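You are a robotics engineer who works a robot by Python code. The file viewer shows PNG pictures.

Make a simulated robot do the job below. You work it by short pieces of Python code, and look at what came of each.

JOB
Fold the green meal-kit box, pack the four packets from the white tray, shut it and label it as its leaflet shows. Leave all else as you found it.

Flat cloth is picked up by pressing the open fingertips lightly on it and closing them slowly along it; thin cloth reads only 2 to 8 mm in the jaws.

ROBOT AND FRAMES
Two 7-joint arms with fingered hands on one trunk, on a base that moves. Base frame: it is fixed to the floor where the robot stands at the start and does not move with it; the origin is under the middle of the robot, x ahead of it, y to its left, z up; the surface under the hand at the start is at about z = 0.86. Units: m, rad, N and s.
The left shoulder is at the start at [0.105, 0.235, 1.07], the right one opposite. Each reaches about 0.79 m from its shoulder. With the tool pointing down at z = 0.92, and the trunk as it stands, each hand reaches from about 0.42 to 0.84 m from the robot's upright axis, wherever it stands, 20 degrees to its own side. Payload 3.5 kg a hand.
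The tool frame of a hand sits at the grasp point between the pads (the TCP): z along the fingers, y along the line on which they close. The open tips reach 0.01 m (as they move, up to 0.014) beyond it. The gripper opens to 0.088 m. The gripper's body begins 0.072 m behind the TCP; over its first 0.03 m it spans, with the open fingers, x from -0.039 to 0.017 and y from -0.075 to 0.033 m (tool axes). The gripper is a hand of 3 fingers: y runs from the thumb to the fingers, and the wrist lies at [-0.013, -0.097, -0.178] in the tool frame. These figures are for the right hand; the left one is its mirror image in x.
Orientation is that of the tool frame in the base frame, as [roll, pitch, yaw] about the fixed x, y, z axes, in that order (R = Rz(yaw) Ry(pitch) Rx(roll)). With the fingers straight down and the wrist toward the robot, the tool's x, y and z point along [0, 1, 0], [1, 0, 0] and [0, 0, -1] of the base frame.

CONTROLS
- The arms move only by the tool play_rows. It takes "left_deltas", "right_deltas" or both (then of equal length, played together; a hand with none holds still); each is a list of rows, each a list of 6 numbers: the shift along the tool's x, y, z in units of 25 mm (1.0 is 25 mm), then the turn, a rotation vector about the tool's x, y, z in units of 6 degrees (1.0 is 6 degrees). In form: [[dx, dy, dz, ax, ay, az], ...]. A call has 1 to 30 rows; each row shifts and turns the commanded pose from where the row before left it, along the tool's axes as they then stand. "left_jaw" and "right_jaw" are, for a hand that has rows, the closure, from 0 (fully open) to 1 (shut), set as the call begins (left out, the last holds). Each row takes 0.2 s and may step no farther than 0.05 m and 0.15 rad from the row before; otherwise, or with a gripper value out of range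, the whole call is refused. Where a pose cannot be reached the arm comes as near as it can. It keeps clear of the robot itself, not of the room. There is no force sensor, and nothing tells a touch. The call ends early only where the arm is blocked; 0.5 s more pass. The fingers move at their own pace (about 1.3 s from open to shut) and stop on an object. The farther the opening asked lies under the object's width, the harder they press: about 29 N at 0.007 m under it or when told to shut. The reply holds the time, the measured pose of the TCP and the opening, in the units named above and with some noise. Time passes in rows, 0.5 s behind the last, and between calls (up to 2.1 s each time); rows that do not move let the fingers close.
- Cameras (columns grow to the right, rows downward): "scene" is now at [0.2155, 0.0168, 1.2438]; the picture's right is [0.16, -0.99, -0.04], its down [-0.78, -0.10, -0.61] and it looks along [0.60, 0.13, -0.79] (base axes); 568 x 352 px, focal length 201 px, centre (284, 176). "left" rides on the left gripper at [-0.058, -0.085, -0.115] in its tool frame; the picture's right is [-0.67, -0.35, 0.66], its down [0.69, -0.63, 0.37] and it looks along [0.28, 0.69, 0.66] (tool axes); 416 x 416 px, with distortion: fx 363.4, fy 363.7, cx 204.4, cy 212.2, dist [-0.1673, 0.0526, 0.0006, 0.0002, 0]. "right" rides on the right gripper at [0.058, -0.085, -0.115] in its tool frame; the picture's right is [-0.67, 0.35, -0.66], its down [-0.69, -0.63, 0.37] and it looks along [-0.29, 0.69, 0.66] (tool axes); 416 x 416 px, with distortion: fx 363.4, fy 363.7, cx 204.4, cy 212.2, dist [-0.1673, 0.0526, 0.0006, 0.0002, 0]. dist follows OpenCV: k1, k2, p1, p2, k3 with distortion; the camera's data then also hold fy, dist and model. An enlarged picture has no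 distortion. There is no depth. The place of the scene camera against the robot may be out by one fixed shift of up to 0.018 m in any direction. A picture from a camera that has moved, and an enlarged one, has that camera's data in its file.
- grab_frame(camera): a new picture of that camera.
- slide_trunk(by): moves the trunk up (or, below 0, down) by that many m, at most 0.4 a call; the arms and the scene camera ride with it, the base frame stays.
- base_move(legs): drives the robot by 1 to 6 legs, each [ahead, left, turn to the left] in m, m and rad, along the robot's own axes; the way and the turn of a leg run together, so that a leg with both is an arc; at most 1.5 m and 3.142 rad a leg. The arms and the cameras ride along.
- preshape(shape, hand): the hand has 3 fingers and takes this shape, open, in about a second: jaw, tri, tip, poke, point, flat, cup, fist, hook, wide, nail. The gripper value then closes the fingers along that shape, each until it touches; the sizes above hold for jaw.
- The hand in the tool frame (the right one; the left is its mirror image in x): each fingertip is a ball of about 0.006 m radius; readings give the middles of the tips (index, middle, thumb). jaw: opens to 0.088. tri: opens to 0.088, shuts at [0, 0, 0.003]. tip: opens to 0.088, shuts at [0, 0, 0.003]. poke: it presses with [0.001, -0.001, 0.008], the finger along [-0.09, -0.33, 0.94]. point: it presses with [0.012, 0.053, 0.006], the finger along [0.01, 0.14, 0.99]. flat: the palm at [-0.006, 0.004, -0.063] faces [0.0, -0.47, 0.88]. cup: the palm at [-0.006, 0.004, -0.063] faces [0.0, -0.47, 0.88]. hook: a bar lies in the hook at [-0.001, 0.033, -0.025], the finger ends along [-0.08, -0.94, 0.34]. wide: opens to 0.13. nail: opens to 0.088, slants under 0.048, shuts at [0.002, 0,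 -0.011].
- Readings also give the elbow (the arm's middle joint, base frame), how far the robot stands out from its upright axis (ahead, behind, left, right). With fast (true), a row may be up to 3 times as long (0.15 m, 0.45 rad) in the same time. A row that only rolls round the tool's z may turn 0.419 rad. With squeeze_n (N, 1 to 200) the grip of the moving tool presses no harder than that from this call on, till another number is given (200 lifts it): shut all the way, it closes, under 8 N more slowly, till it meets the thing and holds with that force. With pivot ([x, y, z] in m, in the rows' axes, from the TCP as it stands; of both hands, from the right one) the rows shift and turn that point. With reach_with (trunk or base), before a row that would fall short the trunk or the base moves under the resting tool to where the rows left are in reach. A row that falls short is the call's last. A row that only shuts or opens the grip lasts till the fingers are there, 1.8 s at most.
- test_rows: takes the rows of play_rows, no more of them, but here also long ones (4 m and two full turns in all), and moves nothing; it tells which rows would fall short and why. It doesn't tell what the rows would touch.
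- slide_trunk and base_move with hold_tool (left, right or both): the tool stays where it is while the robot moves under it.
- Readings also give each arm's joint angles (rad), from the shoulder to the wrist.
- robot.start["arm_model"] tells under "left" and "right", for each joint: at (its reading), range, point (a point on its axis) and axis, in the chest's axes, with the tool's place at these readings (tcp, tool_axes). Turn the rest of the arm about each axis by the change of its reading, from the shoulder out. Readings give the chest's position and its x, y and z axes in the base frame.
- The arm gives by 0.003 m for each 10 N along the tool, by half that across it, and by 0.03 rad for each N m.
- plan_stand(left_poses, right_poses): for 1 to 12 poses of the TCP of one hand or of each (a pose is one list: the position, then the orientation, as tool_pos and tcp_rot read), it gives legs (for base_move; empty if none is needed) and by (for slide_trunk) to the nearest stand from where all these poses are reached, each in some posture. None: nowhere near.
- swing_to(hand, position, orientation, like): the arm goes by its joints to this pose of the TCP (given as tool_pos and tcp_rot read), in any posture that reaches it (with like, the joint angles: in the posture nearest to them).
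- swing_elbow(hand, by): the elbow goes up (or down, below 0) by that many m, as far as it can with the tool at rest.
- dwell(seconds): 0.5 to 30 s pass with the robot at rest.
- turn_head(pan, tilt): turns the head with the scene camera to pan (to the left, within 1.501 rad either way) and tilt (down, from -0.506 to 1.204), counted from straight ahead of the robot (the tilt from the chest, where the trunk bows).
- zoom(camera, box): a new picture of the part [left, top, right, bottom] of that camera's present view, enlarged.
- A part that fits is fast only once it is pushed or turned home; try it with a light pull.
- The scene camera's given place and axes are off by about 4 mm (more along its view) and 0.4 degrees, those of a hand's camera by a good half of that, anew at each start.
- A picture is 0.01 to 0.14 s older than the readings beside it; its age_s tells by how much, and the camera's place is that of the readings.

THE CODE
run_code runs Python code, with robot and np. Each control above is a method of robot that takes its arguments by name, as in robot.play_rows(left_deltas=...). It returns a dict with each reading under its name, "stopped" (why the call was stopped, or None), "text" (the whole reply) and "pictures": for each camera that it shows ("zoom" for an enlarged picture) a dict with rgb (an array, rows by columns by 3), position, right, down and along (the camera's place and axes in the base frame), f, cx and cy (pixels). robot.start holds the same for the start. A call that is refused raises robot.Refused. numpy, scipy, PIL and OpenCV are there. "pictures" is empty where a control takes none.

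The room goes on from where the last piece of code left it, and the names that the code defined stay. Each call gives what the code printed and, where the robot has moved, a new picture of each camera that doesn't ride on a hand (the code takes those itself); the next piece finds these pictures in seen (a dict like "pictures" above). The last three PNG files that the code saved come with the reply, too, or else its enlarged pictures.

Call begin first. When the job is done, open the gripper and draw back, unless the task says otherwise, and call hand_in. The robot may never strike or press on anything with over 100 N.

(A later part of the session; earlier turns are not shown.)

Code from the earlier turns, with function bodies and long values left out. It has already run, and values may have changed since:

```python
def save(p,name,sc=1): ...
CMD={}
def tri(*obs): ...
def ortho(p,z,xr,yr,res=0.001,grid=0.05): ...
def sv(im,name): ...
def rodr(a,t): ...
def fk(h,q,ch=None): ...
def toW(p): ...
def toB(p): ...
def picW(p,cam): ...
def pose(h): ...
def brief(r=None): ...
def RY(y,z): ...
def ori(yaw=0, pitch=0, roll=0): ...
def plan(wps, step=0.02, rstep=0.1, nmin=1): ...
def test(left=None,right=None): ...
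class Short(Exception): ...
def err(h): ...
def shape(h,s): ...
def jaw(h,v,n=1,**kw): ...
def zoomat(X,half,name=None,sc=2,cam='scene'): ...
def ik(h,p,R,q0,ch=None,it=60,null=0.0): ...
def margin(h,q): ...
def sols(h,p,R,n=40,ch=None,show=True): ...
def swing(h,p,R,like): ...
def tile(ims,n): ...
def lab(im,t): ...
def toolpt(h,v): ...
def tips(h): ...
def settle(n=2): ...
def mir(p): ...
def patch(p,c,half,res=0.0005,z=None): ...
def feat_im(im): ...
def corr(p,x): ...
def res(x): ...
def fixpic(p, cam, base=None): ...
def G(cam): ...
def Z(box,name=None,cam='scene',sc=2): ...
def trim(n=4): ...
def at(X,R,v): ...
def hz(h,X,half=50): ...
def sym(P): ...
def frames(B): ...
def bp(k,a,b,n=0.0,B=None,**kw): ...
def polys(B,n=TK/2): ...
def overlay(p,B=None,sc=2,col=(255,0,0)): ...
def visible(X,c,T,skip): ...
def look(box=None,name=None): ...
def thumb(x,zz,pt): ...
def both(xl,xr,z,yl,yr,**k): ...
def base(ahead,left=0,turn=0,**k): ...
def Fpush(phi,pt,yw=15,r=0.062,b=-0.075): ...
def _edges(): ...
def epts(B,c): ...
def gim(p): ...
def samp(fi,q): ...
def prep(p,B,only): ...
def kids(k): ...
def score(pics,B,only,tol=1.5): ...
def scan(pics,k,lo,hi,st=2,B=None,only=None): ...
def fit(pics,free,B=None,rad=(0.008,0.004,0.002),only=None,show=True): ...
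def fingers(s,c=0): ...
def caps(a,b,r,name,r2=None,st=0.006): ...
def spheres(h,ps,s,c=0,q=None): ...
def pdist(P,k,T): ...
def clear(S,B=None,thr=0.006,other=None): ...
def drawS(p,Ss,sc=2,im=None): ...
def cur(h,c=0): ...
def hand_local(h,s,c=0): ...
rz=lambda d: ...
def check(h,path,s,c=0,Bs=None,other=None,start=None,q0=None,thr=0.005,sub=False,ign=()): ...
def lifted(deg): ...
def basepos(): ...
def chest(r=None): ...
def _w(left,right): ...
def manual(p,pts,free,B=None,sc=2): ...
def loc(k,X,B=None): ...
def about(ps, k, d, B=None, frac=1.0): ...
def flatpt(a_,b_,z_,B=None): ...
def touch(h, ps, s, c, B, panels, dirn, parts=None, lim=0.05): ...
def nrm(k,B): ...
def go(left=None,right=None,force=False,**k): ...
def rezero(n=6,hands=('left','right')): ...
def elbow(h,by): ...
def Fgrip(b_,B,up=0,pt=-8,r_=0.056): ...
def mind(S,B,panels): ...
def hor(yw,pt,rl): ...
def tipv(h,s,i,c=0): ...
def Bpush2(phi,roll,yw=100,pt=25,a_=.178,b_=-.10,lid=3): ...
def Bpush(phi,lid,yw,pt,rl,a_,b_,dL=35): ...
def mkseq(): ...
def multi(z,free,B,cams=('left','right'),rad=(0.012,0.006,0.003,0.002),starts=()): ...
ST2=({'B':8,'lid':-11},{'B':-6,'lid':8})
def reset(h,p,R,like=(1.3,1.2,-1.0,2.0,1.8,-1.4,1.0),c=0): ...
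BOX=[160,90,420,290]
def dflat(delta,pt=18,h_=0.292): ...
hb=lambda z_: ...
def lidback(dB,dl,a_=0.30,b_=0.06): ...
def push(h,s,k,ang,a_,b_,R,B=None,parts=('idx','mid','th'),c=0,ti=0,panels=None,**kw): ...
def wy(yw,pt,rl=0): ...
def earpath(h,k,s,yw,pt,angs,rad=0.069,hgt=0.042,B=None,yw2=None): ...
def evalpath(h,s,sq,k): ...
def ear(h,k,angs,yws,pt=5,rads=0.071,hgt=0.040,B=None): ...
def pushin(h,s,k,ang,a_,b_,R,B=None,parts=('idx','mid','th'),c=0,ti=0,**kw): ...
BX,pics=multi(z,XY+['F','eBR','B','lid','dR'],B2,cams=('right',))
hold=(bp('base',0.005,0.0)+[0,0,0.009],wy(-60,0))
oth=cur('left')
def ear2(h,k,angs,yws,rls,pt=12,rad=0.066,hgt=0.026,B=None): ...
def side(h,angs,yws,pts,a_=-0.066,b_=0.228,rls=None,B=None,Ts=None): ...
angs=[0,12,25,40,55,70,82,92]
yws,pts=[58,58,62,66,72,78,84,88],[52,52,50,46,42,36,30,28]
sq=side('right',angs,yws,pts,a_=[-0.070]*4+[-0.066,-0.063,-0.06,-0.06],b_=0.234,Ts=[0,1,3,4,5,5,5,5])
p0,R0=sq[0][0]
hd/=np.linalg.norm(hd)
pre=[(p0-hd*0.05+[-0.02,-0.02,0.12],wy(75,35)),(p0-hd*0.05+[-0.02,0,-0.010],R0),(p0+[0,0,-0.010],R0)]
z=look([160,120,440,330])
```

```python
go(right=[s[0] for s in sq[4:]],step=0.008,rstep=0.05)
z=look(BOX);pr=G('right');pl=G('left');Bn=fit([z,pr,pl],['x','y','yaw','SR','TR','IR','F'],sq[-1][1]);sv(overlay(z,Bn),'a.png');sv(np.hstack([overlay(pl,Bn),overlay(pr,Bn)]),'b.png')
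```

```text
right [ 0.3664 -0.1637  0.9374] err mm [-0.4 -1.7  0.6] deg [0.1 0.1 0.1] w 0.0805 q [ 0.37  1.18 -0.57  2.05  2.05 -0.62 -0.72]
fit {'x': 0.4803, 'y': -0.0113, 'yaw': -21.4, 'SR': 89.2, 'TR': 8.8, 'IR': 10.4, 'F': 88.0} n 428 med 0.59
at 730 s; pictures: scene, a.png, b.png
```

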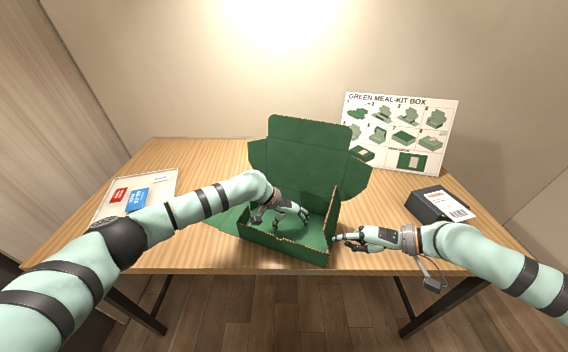

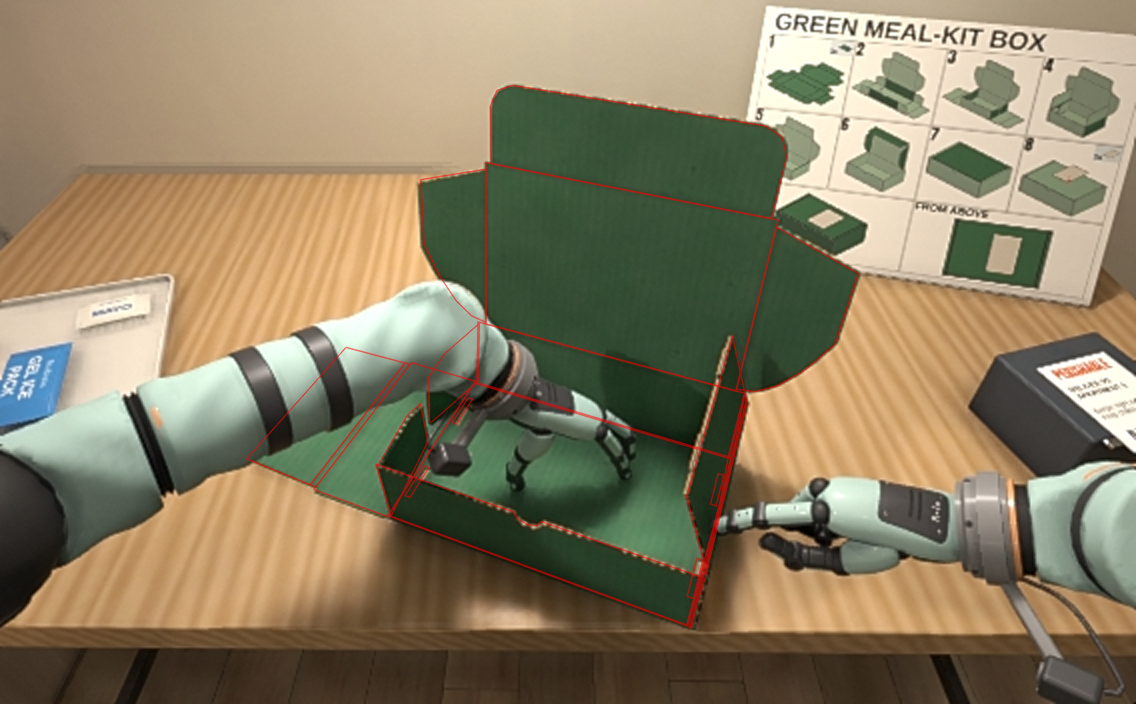

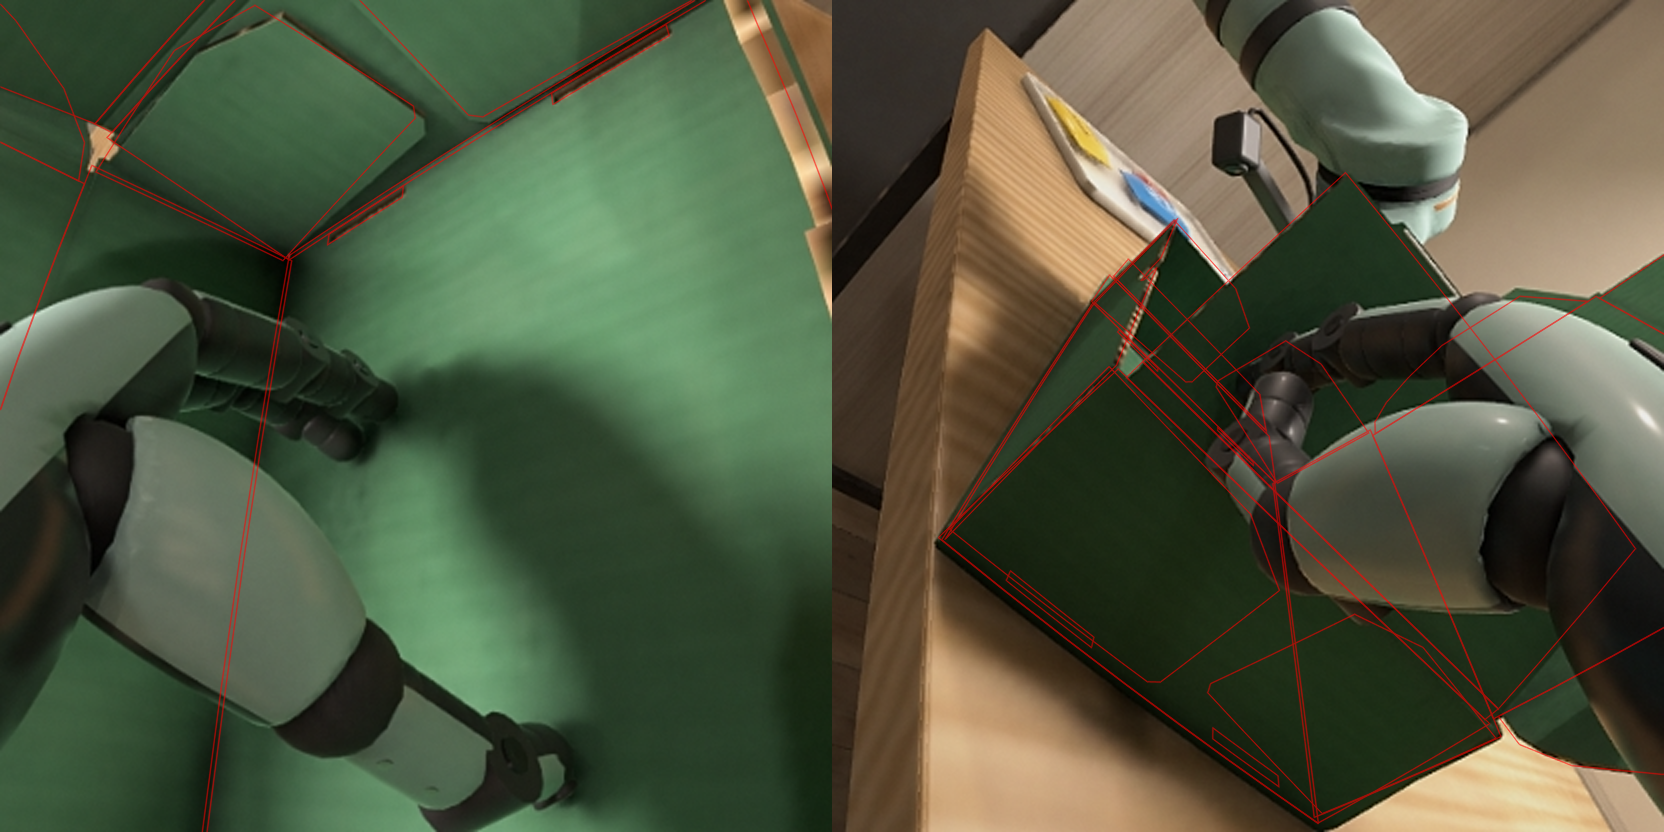

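```python
BX.update(x=Bn['x'],y=Bn['y'],yaw=Bn['yaw'],F=Bn['F'])
Bq=fit([pl],['eBR','B','eFR'],Bn,only=['eBR','eFR'])
back=side('right',[80,66,52,38],[88,86,84,82],[28,32,38,44],a_=-0.06,b_=0.234,Ts=[3,2,0,0])
check('right',[s[0] for s in back],'point',0,[s[1] for s in back],other=oth,thr=0.010,ign=('idx',))
go(right=[s[0] for s in back],step=0.012,rstep=0.05)
z=look(BOX);pr=G('right');pl=G('left');Bn=scan([z,pr],'SR',30,80,B=dict(BX,TR=1,IR=1));Bn=fit([z,pr,pl],['SR','TR','IR'],Bn);sv(overlay(z,Bn),'a.png');sv(np.hstack([overlay(pl,Bn),overlay(pr,Bn)]),'b.png')
```

```text
fit {'eBR': 90.9, 'B': 85.0, 'eFR': 93.7} n 22 med 0.27
r 0 ok m 0.49 q4 2.02 {}
r 1 ok m 0.52 q4 2.00 {}
r 2 ok m 0.44 q4 1.92 {}
r 3 ok m 0.32 q4 1.81 {}
right [ 0.3341 -0.233   0.8772] err mm [-2.3 -0.7 -0.1] deg [-0.1 -0.  -0.2] w 0.0 q [-0.11  0.87 -0.17  1.82  2.52 -0.9  -1.37]
scan SR 62.0 score 4.96 med 0.64
fit {'SR': 59.2, 'TR': 2.9, 'IR': 4.9} n 450 med 0.62
at 735 s; pictures: scene, a.png, b.png
```

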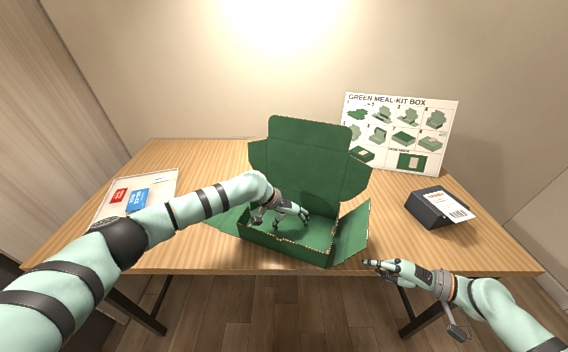

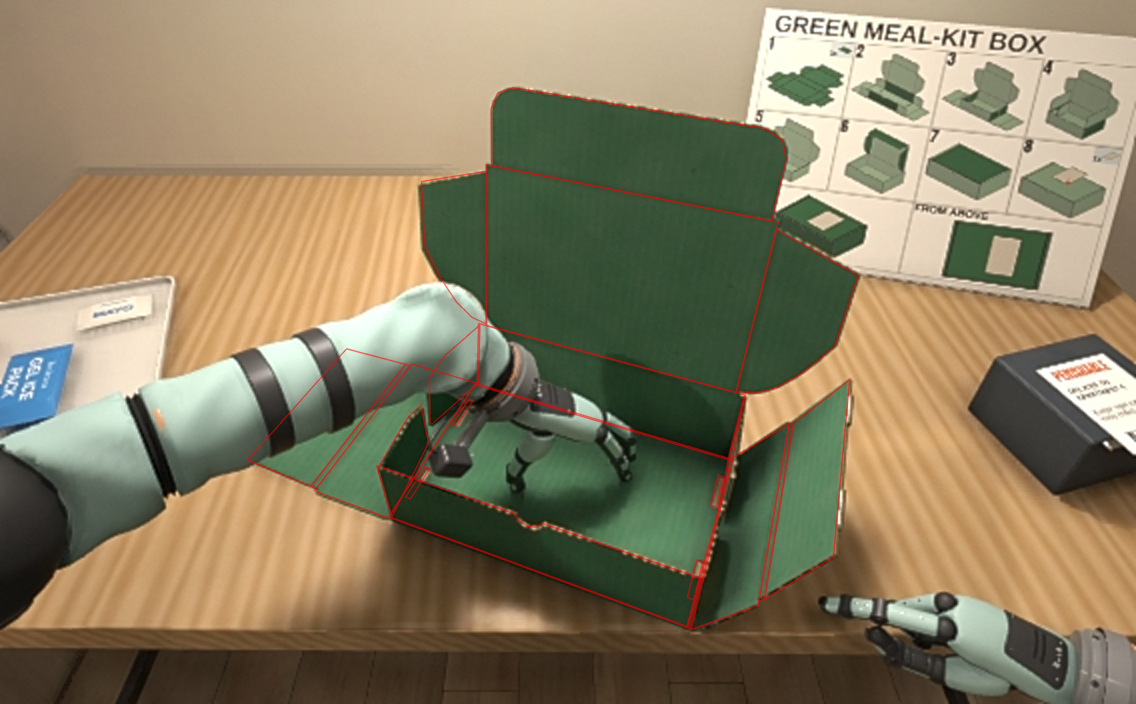

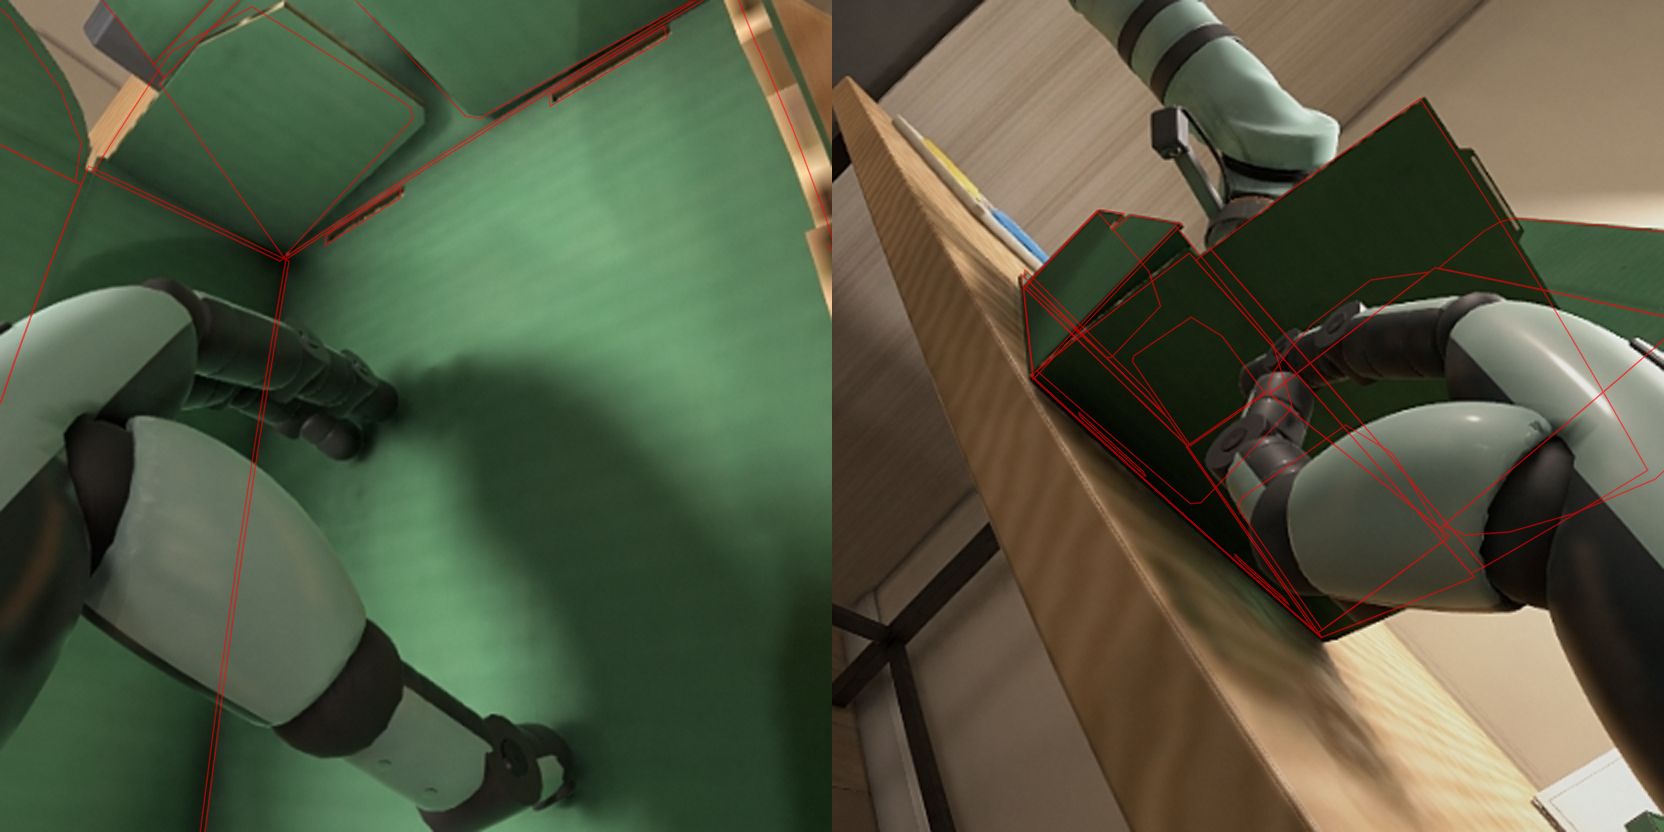

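```python
BX.update(SR=Bn['SR'],TR=Bn['TR'],IR=Bn['IR'])
go(left=(hold[0]+[0,0,0.012],hold[1]),step=0.006)
go(left=(hold[0]+[-0.02,0.03,0.13],hold[1]),right=[(CMD['right'][0]+[-0.03,-0.02,0.02],None),(np.array([0.31,-0.24,1.02]),ori(25,0))],step=0.015)
shape('right','jaw');jaw('right',0.4);jaw('left',0.4)
Bt=dict(BX,x=0.479,y=0.0,yaw=21)
Bs=[{k:BX[k]+(Bt[k]-BX[k])*t for k in BX} for t in np.linspace(0,1,6)]
pl_=[Fgrip(0.105,BX,0.08),Fgrip(0.105,BX)]+[Fgrip(0.105,B) for B in Bs[1:]]
pr_=[Fgrip(-0.105,BX,0.08),Fgrip(-0.105,BX)]+[Fgrip(-0.105,B) for B in Bs[1:]]
check('left',pl_,'jaw',0.4,[BX]+Bs,sub=False);check('right',pr_,'jaw',0.4,[BX]+Bs,other=[spheres('left',p,'jaw',0.4) for p in pl_])
print(test(left=pl_,right=pr_))
```

```text
left [ 0.4836 -0.0156  0.8822] err mm [-0.  -0.9 -0.3] deg [ 0.3  0.  -0.2] w 0.0801 q [ 1.2   0.46 -1.12  1.21  1.85 -1.09 -0.33]
left [0.4625 0.016  0.999 ] err mm [-1.1  0.7 -1.5] deg [ 0.3  0.  -0.2] w 0.0807 q [ 1.33  0.7  -1.07  1.52  1.99 -1.24 -0.09]
right [ 0.3128 -0.2402  1.0227] err mm [ 2.8 -0.2  2.7] deg [0.  0.4 0.1] w 0.0 q [ 0.29  1.08  0.    2.51  1.68 -1.85  1.11]
right jaw [[0.0051, 0.0481, 0.0028], [-0.0089, 0.0421, 0.004], [0.0013, -0.0466, 0.0018]] 0.0789
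right jaw 0.4 [[0.0056, 0.0333, 0.003], [-0.0087, 0.0319, 0.0028], [0.0003, -0.0328, 0.002]] 0.0524
left jaw 0.4 [[-0.0049, 0.031, 0.0029], [0.0095, 0.0329, 0.0027], [-0.0004, -0.0306, 0.0036]] 0.0512
l 0 ok m 0.55 q4 1.96 {}
l 1 ok m 0.61 q4 1.90 {}
l 2 ok m 0.53 q4 1.98 {}
l 3 ok m 0.47 q4 2.04 {}
l 4 ok m 0.44 q4 2.07 {}
l 5 ok m 0.43 q4 2.08 {}
l 6 ok m 0.25 q4 2.06 {}
r 0 ok m 0.14 q4 2.17 {}
r 1 ok m 0.29 q4 2.10 {}
r 2 ok m 0.40 q4 2.11 {}
r 3 ok m 0.42 q4 2.10 {}
r 4 ok m 0.45 q4 2.06 {}
r 5 ok m 0.51 q4 2.00 {}
r 6 ok m 0.60 q4 1.92 {}
right hand would fall short: row 1 (row 1: joint 4 at its end (1 is at the shoulder); short by 0.043 m and 0.209 rad; another posture of the arm reaches the last pose; with reach_with the robot looks for a place from which the rows are in reach)
left fingertips at the last pose, as now bent (base frame): [[0.525, 0.146, 0.909], [0.527, 0.16, 0.909], [0.464, 0.147, 0.917]]
right fingertips at the last pose, as now bent (base frame): [[0.54, -0.053, 0.91], [0.54, -0.067, 0.91], [0.475, -0.062, 0.92]]
at 747 s; pictures: scene
```

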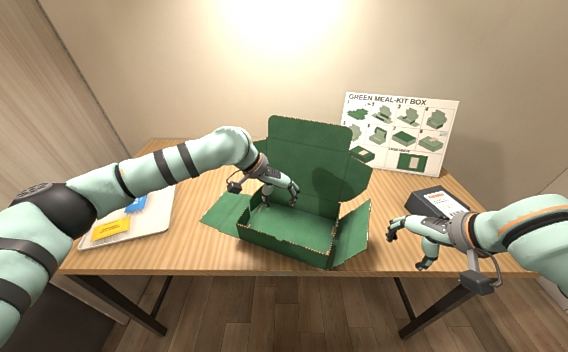

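```python
go(right=(np.array([0.35,-0.18,1.05]),ori(25,0)))
base(-0.07)
print(test(left=pl_,right=pr_))
check('left',pl_,'jaw',0.4,[BX]+Bs,sub=True,other=cur('right'));check('right',pr_,'jaw',0.4,[BX]+Bs,sub=True)
```

```text
right [ 0.3501 -0.1789  1.0501] err mm [0.1 1.1 0.1] deg [-0.  -0.1  0.2] w 0.0524 q [ 0.69  0.97 -0.27  2.43  1.73 -2.06  1.39]
base at [-0.114   0.0035] 0.004 None
every row is in reach
left fingertips at the last pose, as now bent (base frame): [[0.525, 0.145, 0.91], [0.525, 0.159, 0.91], [0.462, 0.145, 0.919]]
right fingertips at the last pose, as now bent (base frame): [[0.539, -0.055, 0.91], [0.539, -0.069, 0.91], [0.474, -0.064, 0.92]]
l 0 ok m 0.88 q4 1.63 {}
l 1 ok m 0.94 q4 1.57 {}
l 2 ok m 0.84 q4 1.67 {}
l 3 ok m 0.77 q4 1.75 {}
l 4 ok m 0.72 q4 1.79 {}
l 5 ok m 0.70 q4 1.81 {}
l 6 ok m 0.54 q4 1.80 {}
r 0 ok m 0.46 q4 1.90 {}
r 1 ok m 0.61 q4 1.84 {}
r 2 ok m 0.67 q4 1.84 {}
r 3 ok m 0.69 q4 1.82 {}
r 4 ok m 0.74 q4 1.77 {}
r 5 ok m 0.81 q4 1.70 {}
r 6 ok m 0.91 q4 1.60 {}
at 752 s; pictures: scene
```

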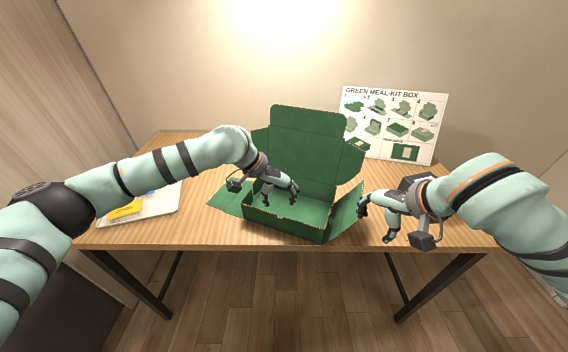

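```python
go(left=pl_[0],right=[(pr_[0][0]+[0,0,0.04],pr_[0][1]),pr_[0]],step=0.015)
z=look([170,90,420,280]);Bn,pics=multi(z,['x','y','yaw','F'],BX);BX.update(Bn)
sv(overlay(z),'a.png');sv(np.hstack([overlay(pics[1]),overlay(pics[2])]),'b.png')
```

```text
left [0.4351 0.1174 0.9977] err mm [-1.6 -1.1  0.2] deg [-0.1 -0.  -0. ] w 0.0523 q [ 1.45  0.9  -1.28  1.66  1.58 -1.31  1.14]
right [ 0.3589 -0.0791  0.9974] err mm [-1.3 -2.1 -0.1] deg [-0.2  0.2 -0.1] w 0.0524 q [ 1.25  0.68 -1.    1.92  1.75 -2.37  2.56]
multi {'x': 0.4786, 'y': -0.0124, 'yaw': -21.3, 'F': 88.1} score 23.6
at 756 s; pictures: scene, a.png, b.png
```

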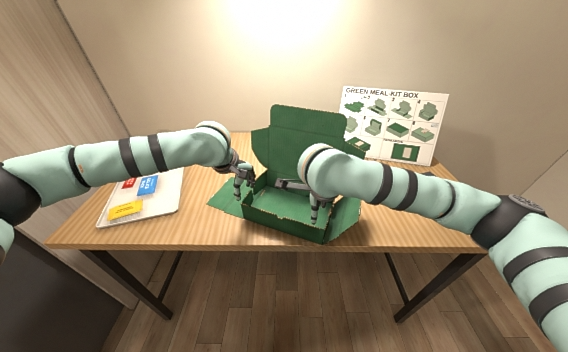

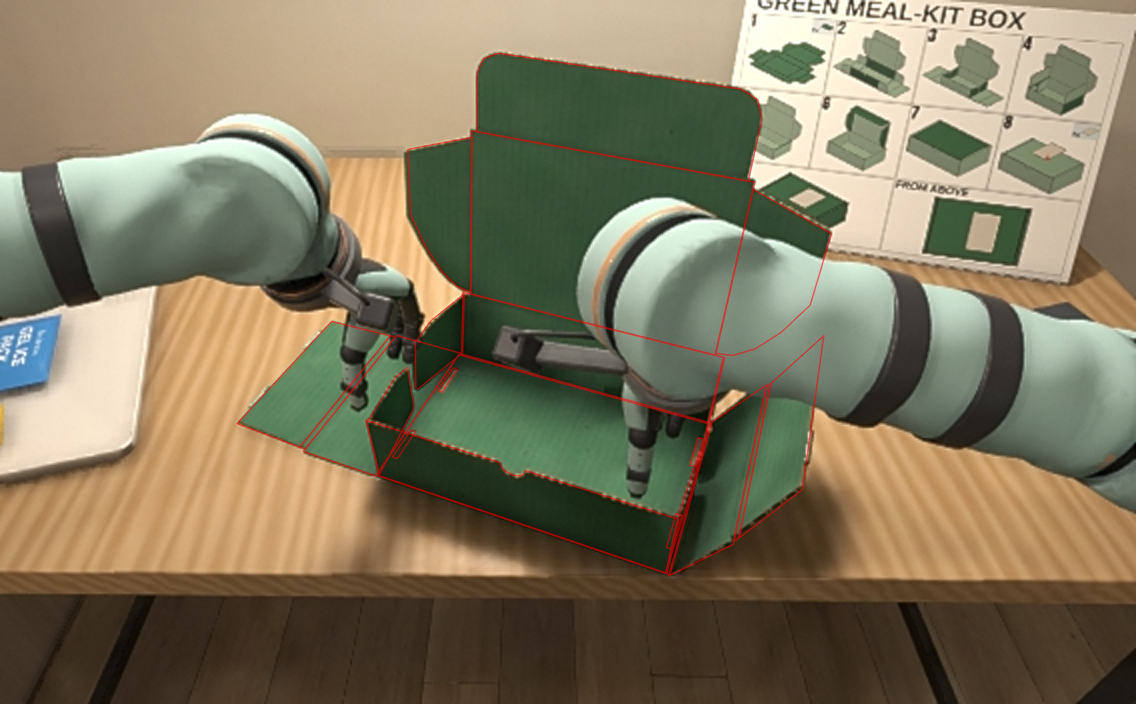

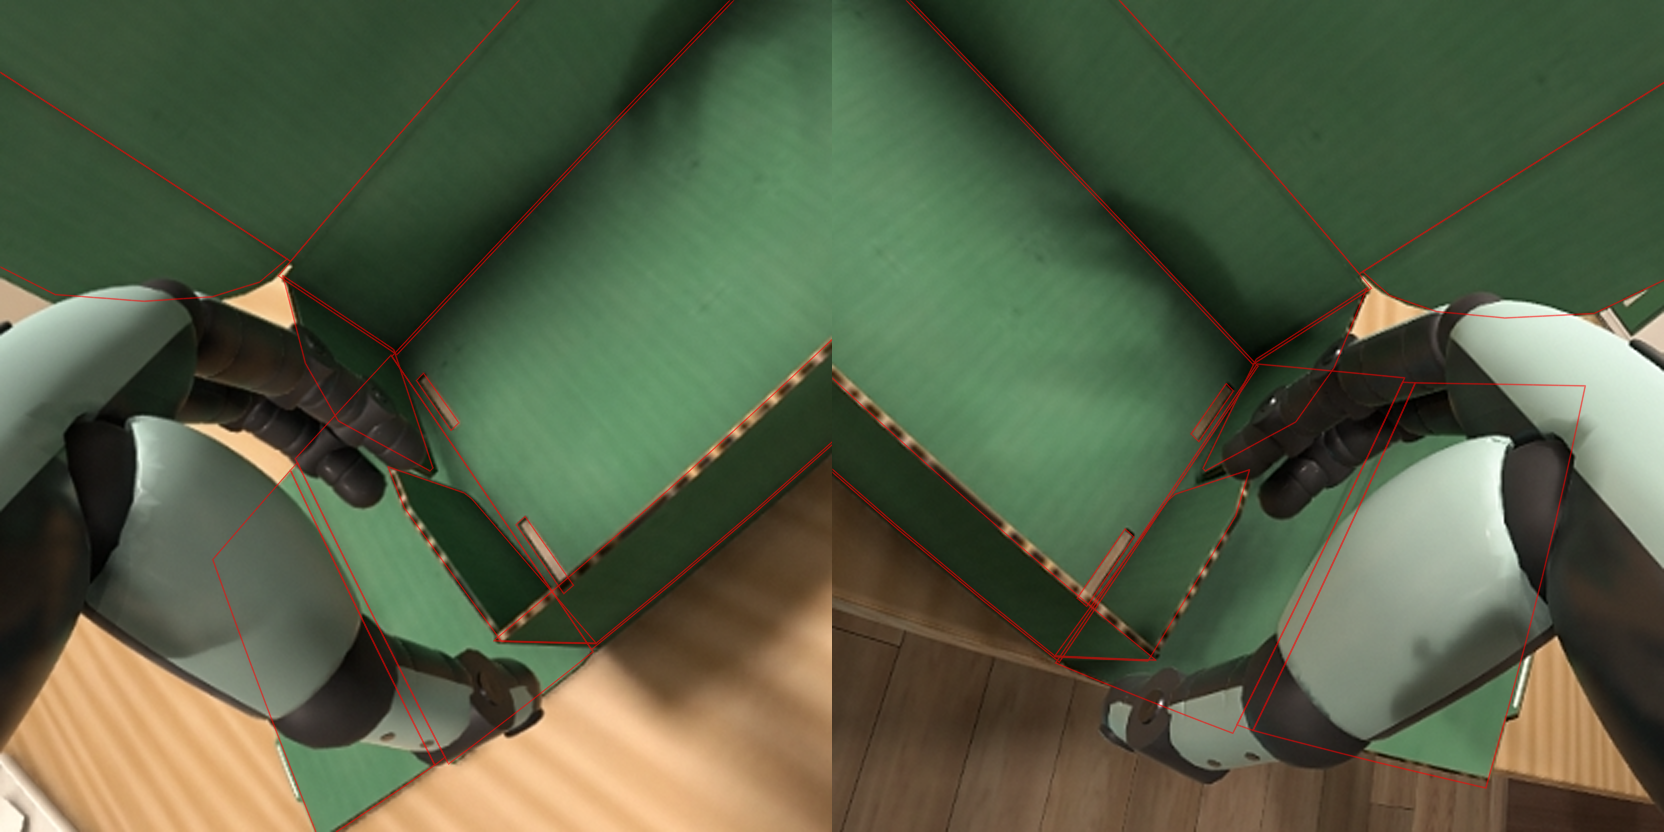

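```python
Bt=dict(BX,x=0.477,y=0.0,yaw=21)
Bs=[{k:BX[k]+(Bt[k]-BX[k])*t for k in BX} for t in np.linspace(0,1,6)]
go(left=Fgrip(0.105,BX),right=Fgrip(-0.105,BX),step=0.012)
r=go(left=(None,None),right=(None,None),left_jaw=1,right_jaw=1,squeeze_n=14,nmin=7)
go(left=[Fgrip(0.105,B,0.001) for B in Bs[1:]],right=[Fgrip(-0.105,B,0.001) for B in Bs[1:]],step=0.006,rstep=0.04)
go(left=Fgrip(0.105,Bt),right=Fgrip(-0.105,Bt))
z=look([170,90,420,280]);Bn,pics=multi(z,['x','y','yaw','F'],Bt)
sv(overlay(z,Bn),'a.png');sv(np.hstack([overlay(pics[1],Bn),overlay(pics[2],Bn)]),'b.png')
```

```text
left [0.4343 0.1159 0.9185] err mm [-0.6 -1.4  1. ] deg [-0.1 -0.  -0.1] w 0.0523 q [ 1.31  0.83 -1.32  1.61  1.39 -1.19  1.13]
right [ 0.3579 -0.0821  0.9173] err mm [-0.6 -3.9 -0.2] deg [-0.3  0.3 -0.2] w 0.0524 q [ 1.06  0.61 -1.02  1.87  1.44 -2.23  2.41]
left [0.4332 0.1173 0.9192] err mm [-1.7 -0.1  1.7] deg [-0.1 -0.3  0.2] w 0.0 q [ 1.31  0.83 -1.32  1.61  1.39 -1.19  1.14]
right [ 0.3579 -0.0823  0.9177] err mm [-0.6 -4.1  0.2] deg [-0.3  0.2 -0.1] w 0.0002 q [ 1.06  0.62 -1.02  1.88  1.44 -2.23  2.41]
left [0.3574 0.0627 0.9195] err mm [ 0.1 -3.8  1. ] deg [-0.  -0.1  0.3] w 0.0 q [ 1.46  0.65 -1.48  1.83  1.5  -1.82  2.5 ]
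right [ 0.4309 -0.1319  0.9182] err mm [-1.6 -2.4 -0.3] deg [ 0.  -0.2  0.2] w 0.0 q [ 0.99  0.76 -0.84  1.65  1.32 -1.51  1.02]
left [0.3574 0.0627 0.9191] err mm [ 0.1 -3.8  1.6] deg [-0.  -0.1  0.3] w 0.0 q [ 1.46  0.65 -1.48  1.83  1.5  -1.81  2.5 ]
right [ 0.431  -0.1316  0.9176] err mm [-1.5 -2.1  0.1] deg [ 0.  -0.2  0.2] w 0.0 q [ 0.98  0.76 -0.84  1.65  1.32 -1.51  1.02]
multi {'x': 0.4706, 'y': -0.0027, 'yaw': 21.3, 'F': 90.1} score 17.3
at 767 s; pictures: scene, a.png, b.png
```

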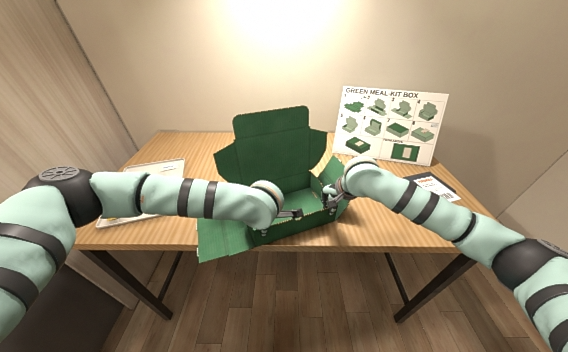

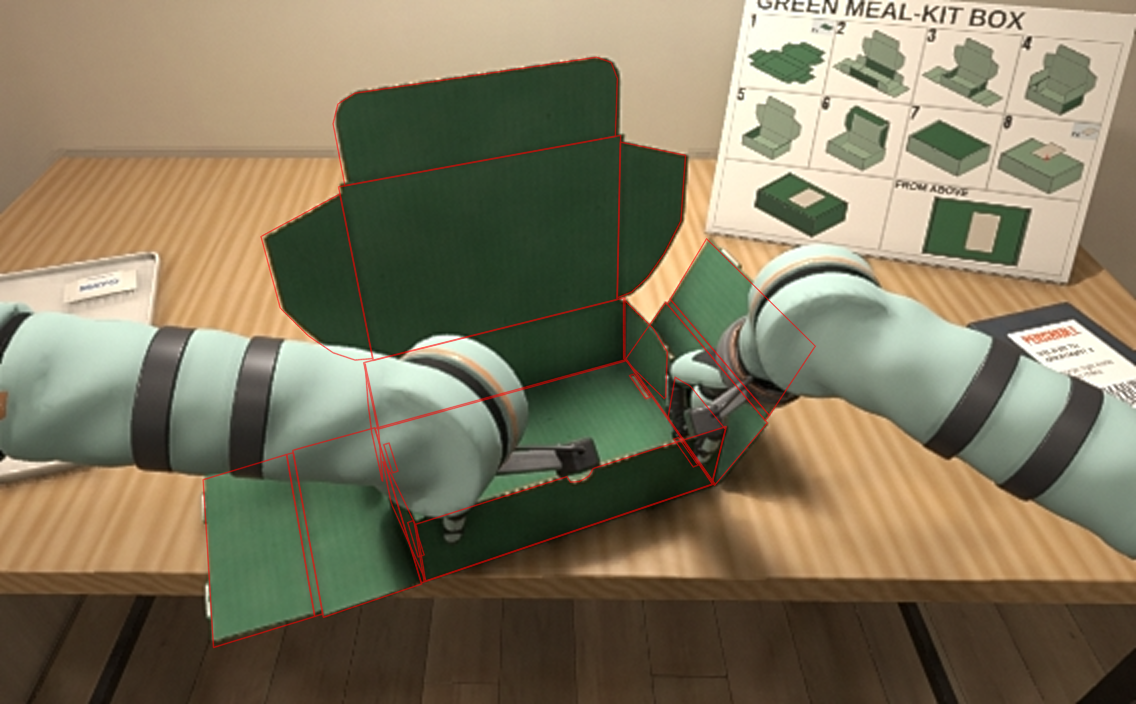

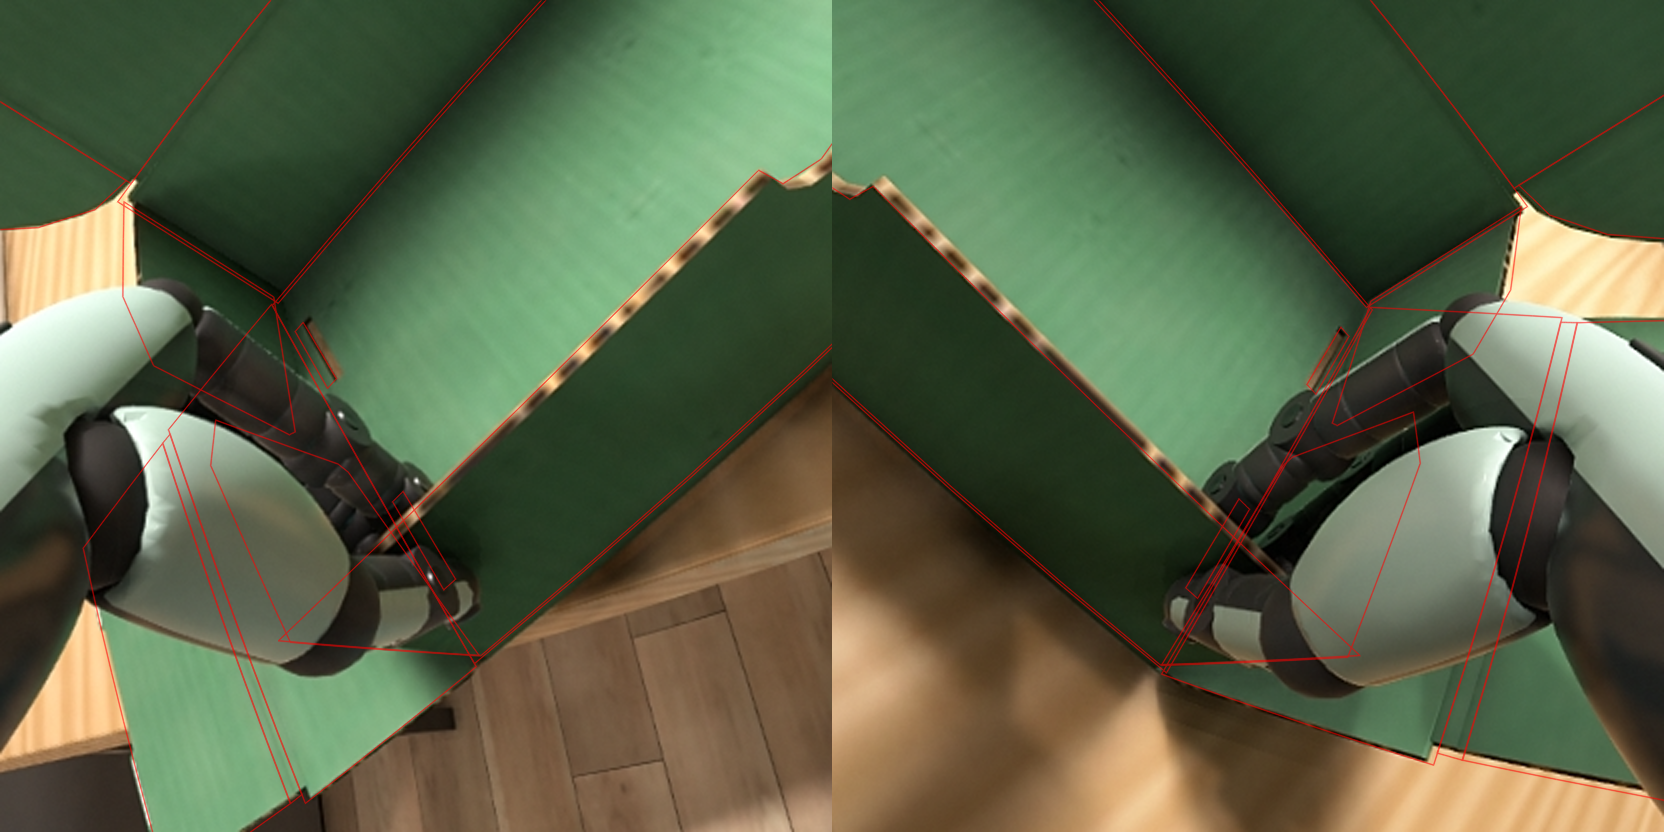

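```python
go(left=(None,None),right=(None,None),left_jaw=0.4,right_jaw=0.4,squeeze_n=30,nmin=5)
go(left=Fgrip(0.105,Bt,0.085),right=Fgrip(-0.105,Bt,0.085),step=0.012)
go(left=(np.array([0.32,0.22,1.03]),ori(-25,0)),right=(flatpt(-0.02,-0.04,1.0,Bn),ori(21+55,0)),right_jaw=0,step=0.02)
rezero(4)
z=look([170,90,420,280]);Bn,pics=multi(z,['x','y','yaw','F','B','lid'],Bn,starts=ST2);BX.update(Bn)
sv(overlay(z,Bn),'a.png');sv(np.hstack([overlay(pics[1],Bn),overlay(pics[2],Bn)]),'b.png')
```

```text
left [0.3575 0.0623 0.9194] err mm [ 0.2 -4.2  1.9] deg [-0.  -0.1  0.3] w 0.0526 q [ 1.46  0.65 -1.48  1.83  1.5  -1.81  2.5 ]
right [ 0.4313 -0.131   0.9171] err mm [-1.3 -1.5 -0.4] deg [-0.1 -0.1  0.2] w 0.0543 q [ 0.98  0.76 -0.84  1.65  1.32 -1.51  1.02]
left [0.3549 0.0645 1.005 ] err mm [-2.4 -2.1  2.5] deg [-0.2 -0.   0.3] w 0.0526 q [ 1.64  0.73 -1.43  1.89  1.74 -1.9   2.51]
right [ 0.4296 -0.1305  1.0024] err mm [-2.9 -0.9 -0.1] deg [-0.1 -0.1  0.2] w 0.0543 q [ 1.13  0.83 -0.81  1.71  1.54 -1.68  1.13]
left [0.3191 0.2171 1.031 ] err mm [-0.9 -2.9  1. ] deg [ 0.  -0.1 -0.1] w 0.0526 q [ 1.23  1.48 -1.1   2.29  1.47 -1.15  1.14]
right [ 0.4657 -0.0478  1.0011] err mm [-0.8 -0.6  1.1] deg [-0.1  0.3  0. ] w 0.0822 q [ 1.2   0.52 -0.65  1.19  1.89 -1.6  -0.16]
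left offset [-0.8 -1.9  2.3]
right offset [-2.1  0.4 -0.2]
multi {'x': 0.4696, 'y': -0.0039, 'yaw': 21.0, 'F': 90.5, 'B': 84.7, 'lid': -2.4} score 26.4
at 776 s; pictures: scene, a.png, b.png
```

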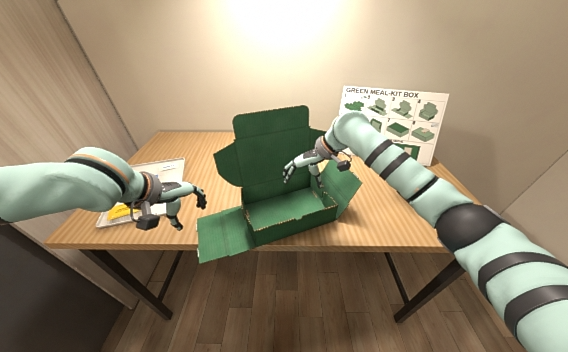

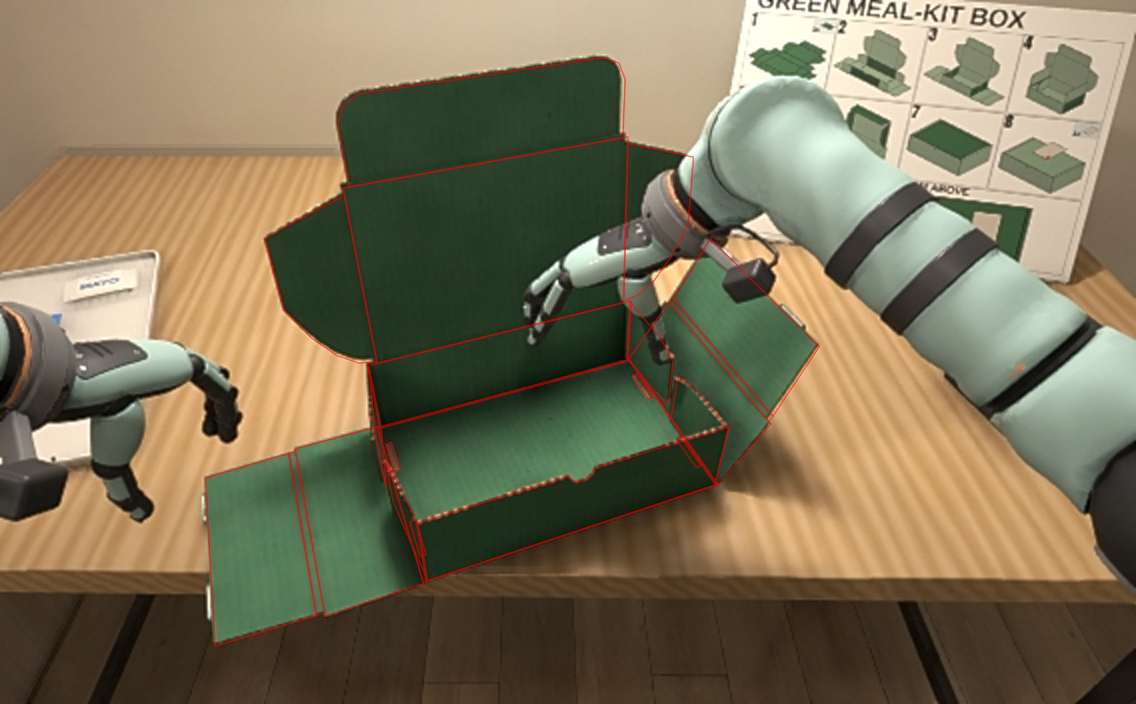

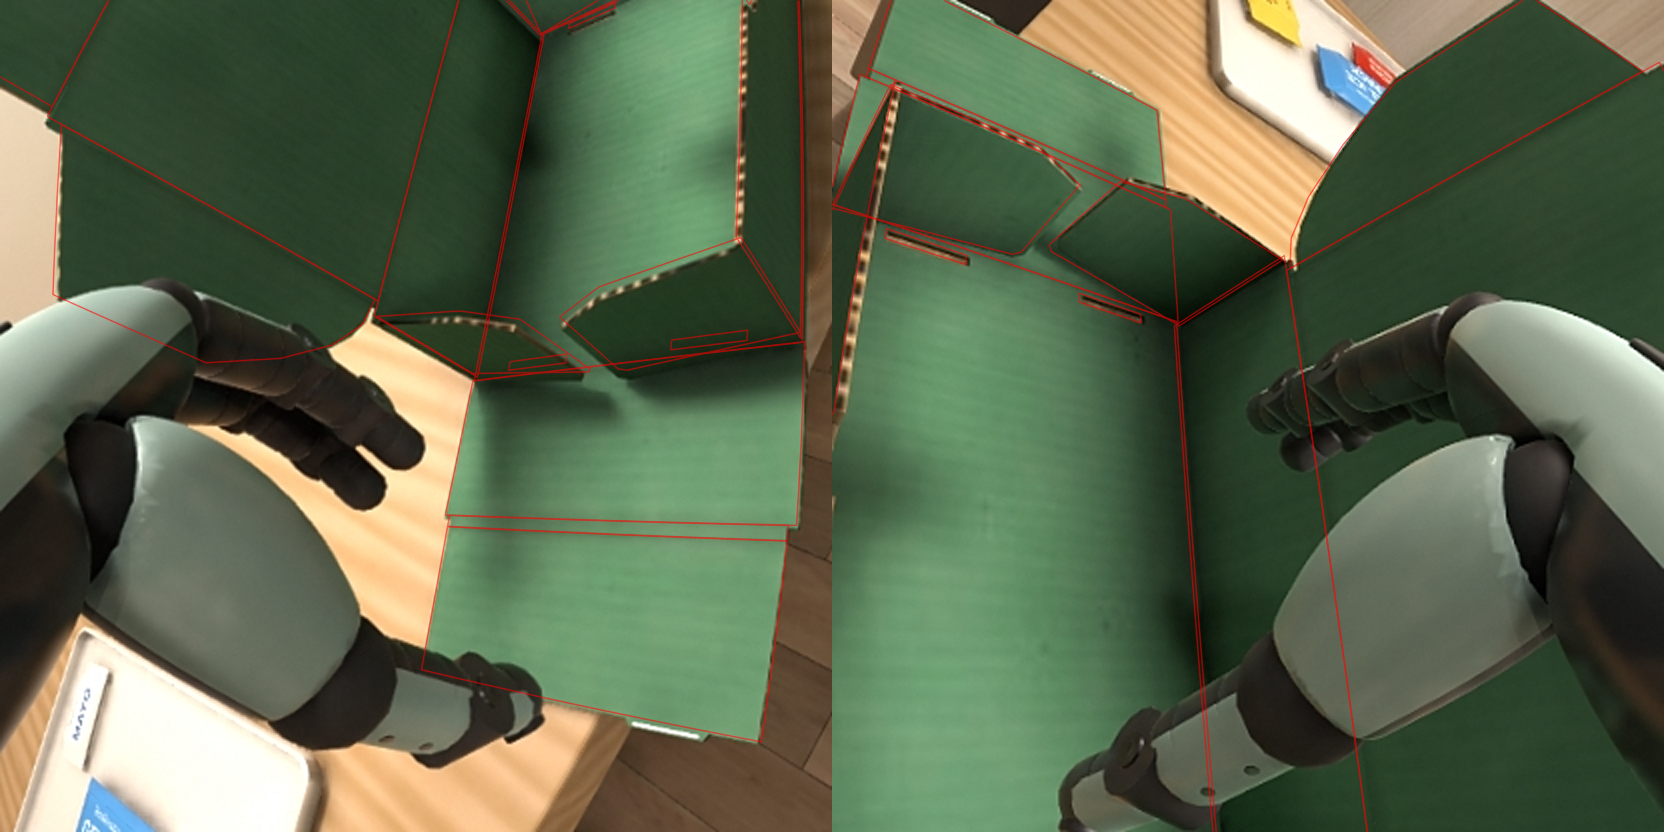

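```python
pics=[z]+pics[1:]
Bn=fit(pics,['eFL','eBL'],dict(BX,eFL=80,eBL=78),only=['eFL','eBL']);BX.update(Bn);BX['B']=82;BX['lid']=0.5
go(right=(CMD['right'][0]+[-0.07,0,0.02],None),left=(CMD['left'][0]+[-0.03,0.03,0],None))
base(0.065)
shape('left','point')
z=look(BOX);Bn,pics=multi(z,['x','y','yaw'],BX);BX.update(Bn)
hold=(flatpt(0.0,-0.02,0.8705,BX),wy(60,0))
check('right',[(hold[0]+[0,0,0.12],hold[1]),hold],'jaw',0,BX,sub=True,thr=0.012)
oth=spheres('right',hold,'jaw',0)
sqB=ear2('left','eBL',[65,90,110,130],[-60,-60,-60,-60],[0]*4,pt=8,rad=0.069,hgt=0.036)
sqF=ear2('left','eFL',[65,90,110,130],[-90,-92,-96,-100],[5,0,0,0])
pre=[(sqB[0][0][0]+[0,0.01,0.10],sqB[0][0][1])]
check('left',pre+[s[0] for s in sqB],'point',0,[BX]+[s[1] for s in sqB],other=oth,sub=False)
check('left',[s[0] for s in sqF],'point',0,[s[1] for s in sqF],other=oth,start=sqB[0][0])
print(test(left=pre+[s[0] for s in sqB]+[sqB[0][0]]+[s[0] for s in sqF]))
```

```text
fit {'eFL': 82.7, 'eBL': 81.9} n 53 med 0.33
left [0.2893 0.248  1.0311] err mm [ 0.1 -0.1 -1.2] deg [ 0.2 -0.1  0.1] w 0.0526 q [ 1.16  1.65 -1.08  2.39  1.48 -1.03  1.06]
right [ 0.3952 -0.0493  1.0201] err mm [ 0.8 -2.5  0.3] deg [ 0.   0.1 -0. ] w 0.0822 q [ 1.11  0.66 -0.67  1.6   1.9  -1.6   0.1 ]
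base at [-0.0533  0.0026] 0.009 None
left point [[-0.0126, 0.0549, -0.0013], [0.0066, -0.0072, -0.0445], [-0.0155, 0.0282, -0.0221]] 0.0001
multi {'x': 0.4699, 'y': -0.0041, 'yaw': 21.1} score 28.2
r 0 ok m 0.93 q4 1.41 {}
r 1 ok m 0.82 q4 1.25 {'idx2:base': 12, 'idx3:base': 0, 'mid3:base': -1, 'th3:base': 1, 'idx3:table': 3, 'mid3:table': 2, 'th3:table': 4}
l 0 ok m 0.35 q4 2.16 {}
l 1 ok m 0.46 q4 2.05 {'idx2:eBL': 0, 'idx3:eBL': 0}
l 2 ok m 0.45 q4 2.06 {'idx2:eBL': 1, 'idx3:eBL': 0}
l 3 ok m 0.49 q4 2.02 {'idx2:eBL': 2, 'idx3:eBL': 0}
l 4 ok m 0.56 q4 1.95 {'idx2:eBL': 2, 'idx3:eBL': 0}
l 0 ok m 0.56 q4 1.95 {'idx2:eFL': 2, 'idx3:eFL': 0}
l 1 ok m 0.67 q4 1.81 {'idx2:eFL': 2, 'idx3:eFL': 0}
l 2 ok m 0.63 q4 1.74 {'idx2:eFL': 2, 'idx3:eFL': 0, 'mid1:eBL': 1, 'mid2:eBL': 1}
l 3 ok m 0.61 q4 1.69 {'idx2:eFL': 2, 'idx3:eFL': 0, 'mid2:eBL': 4, 'mid3:eBL': 5}
every row is in reach
left fingertips at the last pose, as now bent (base frame): [[0.543, 0.14, 0.888], [0.569, 0.207, 0.917], [0.542, 0.171, 0.903]]
at 783 s; pictures: scene, 971_zoom.png
```

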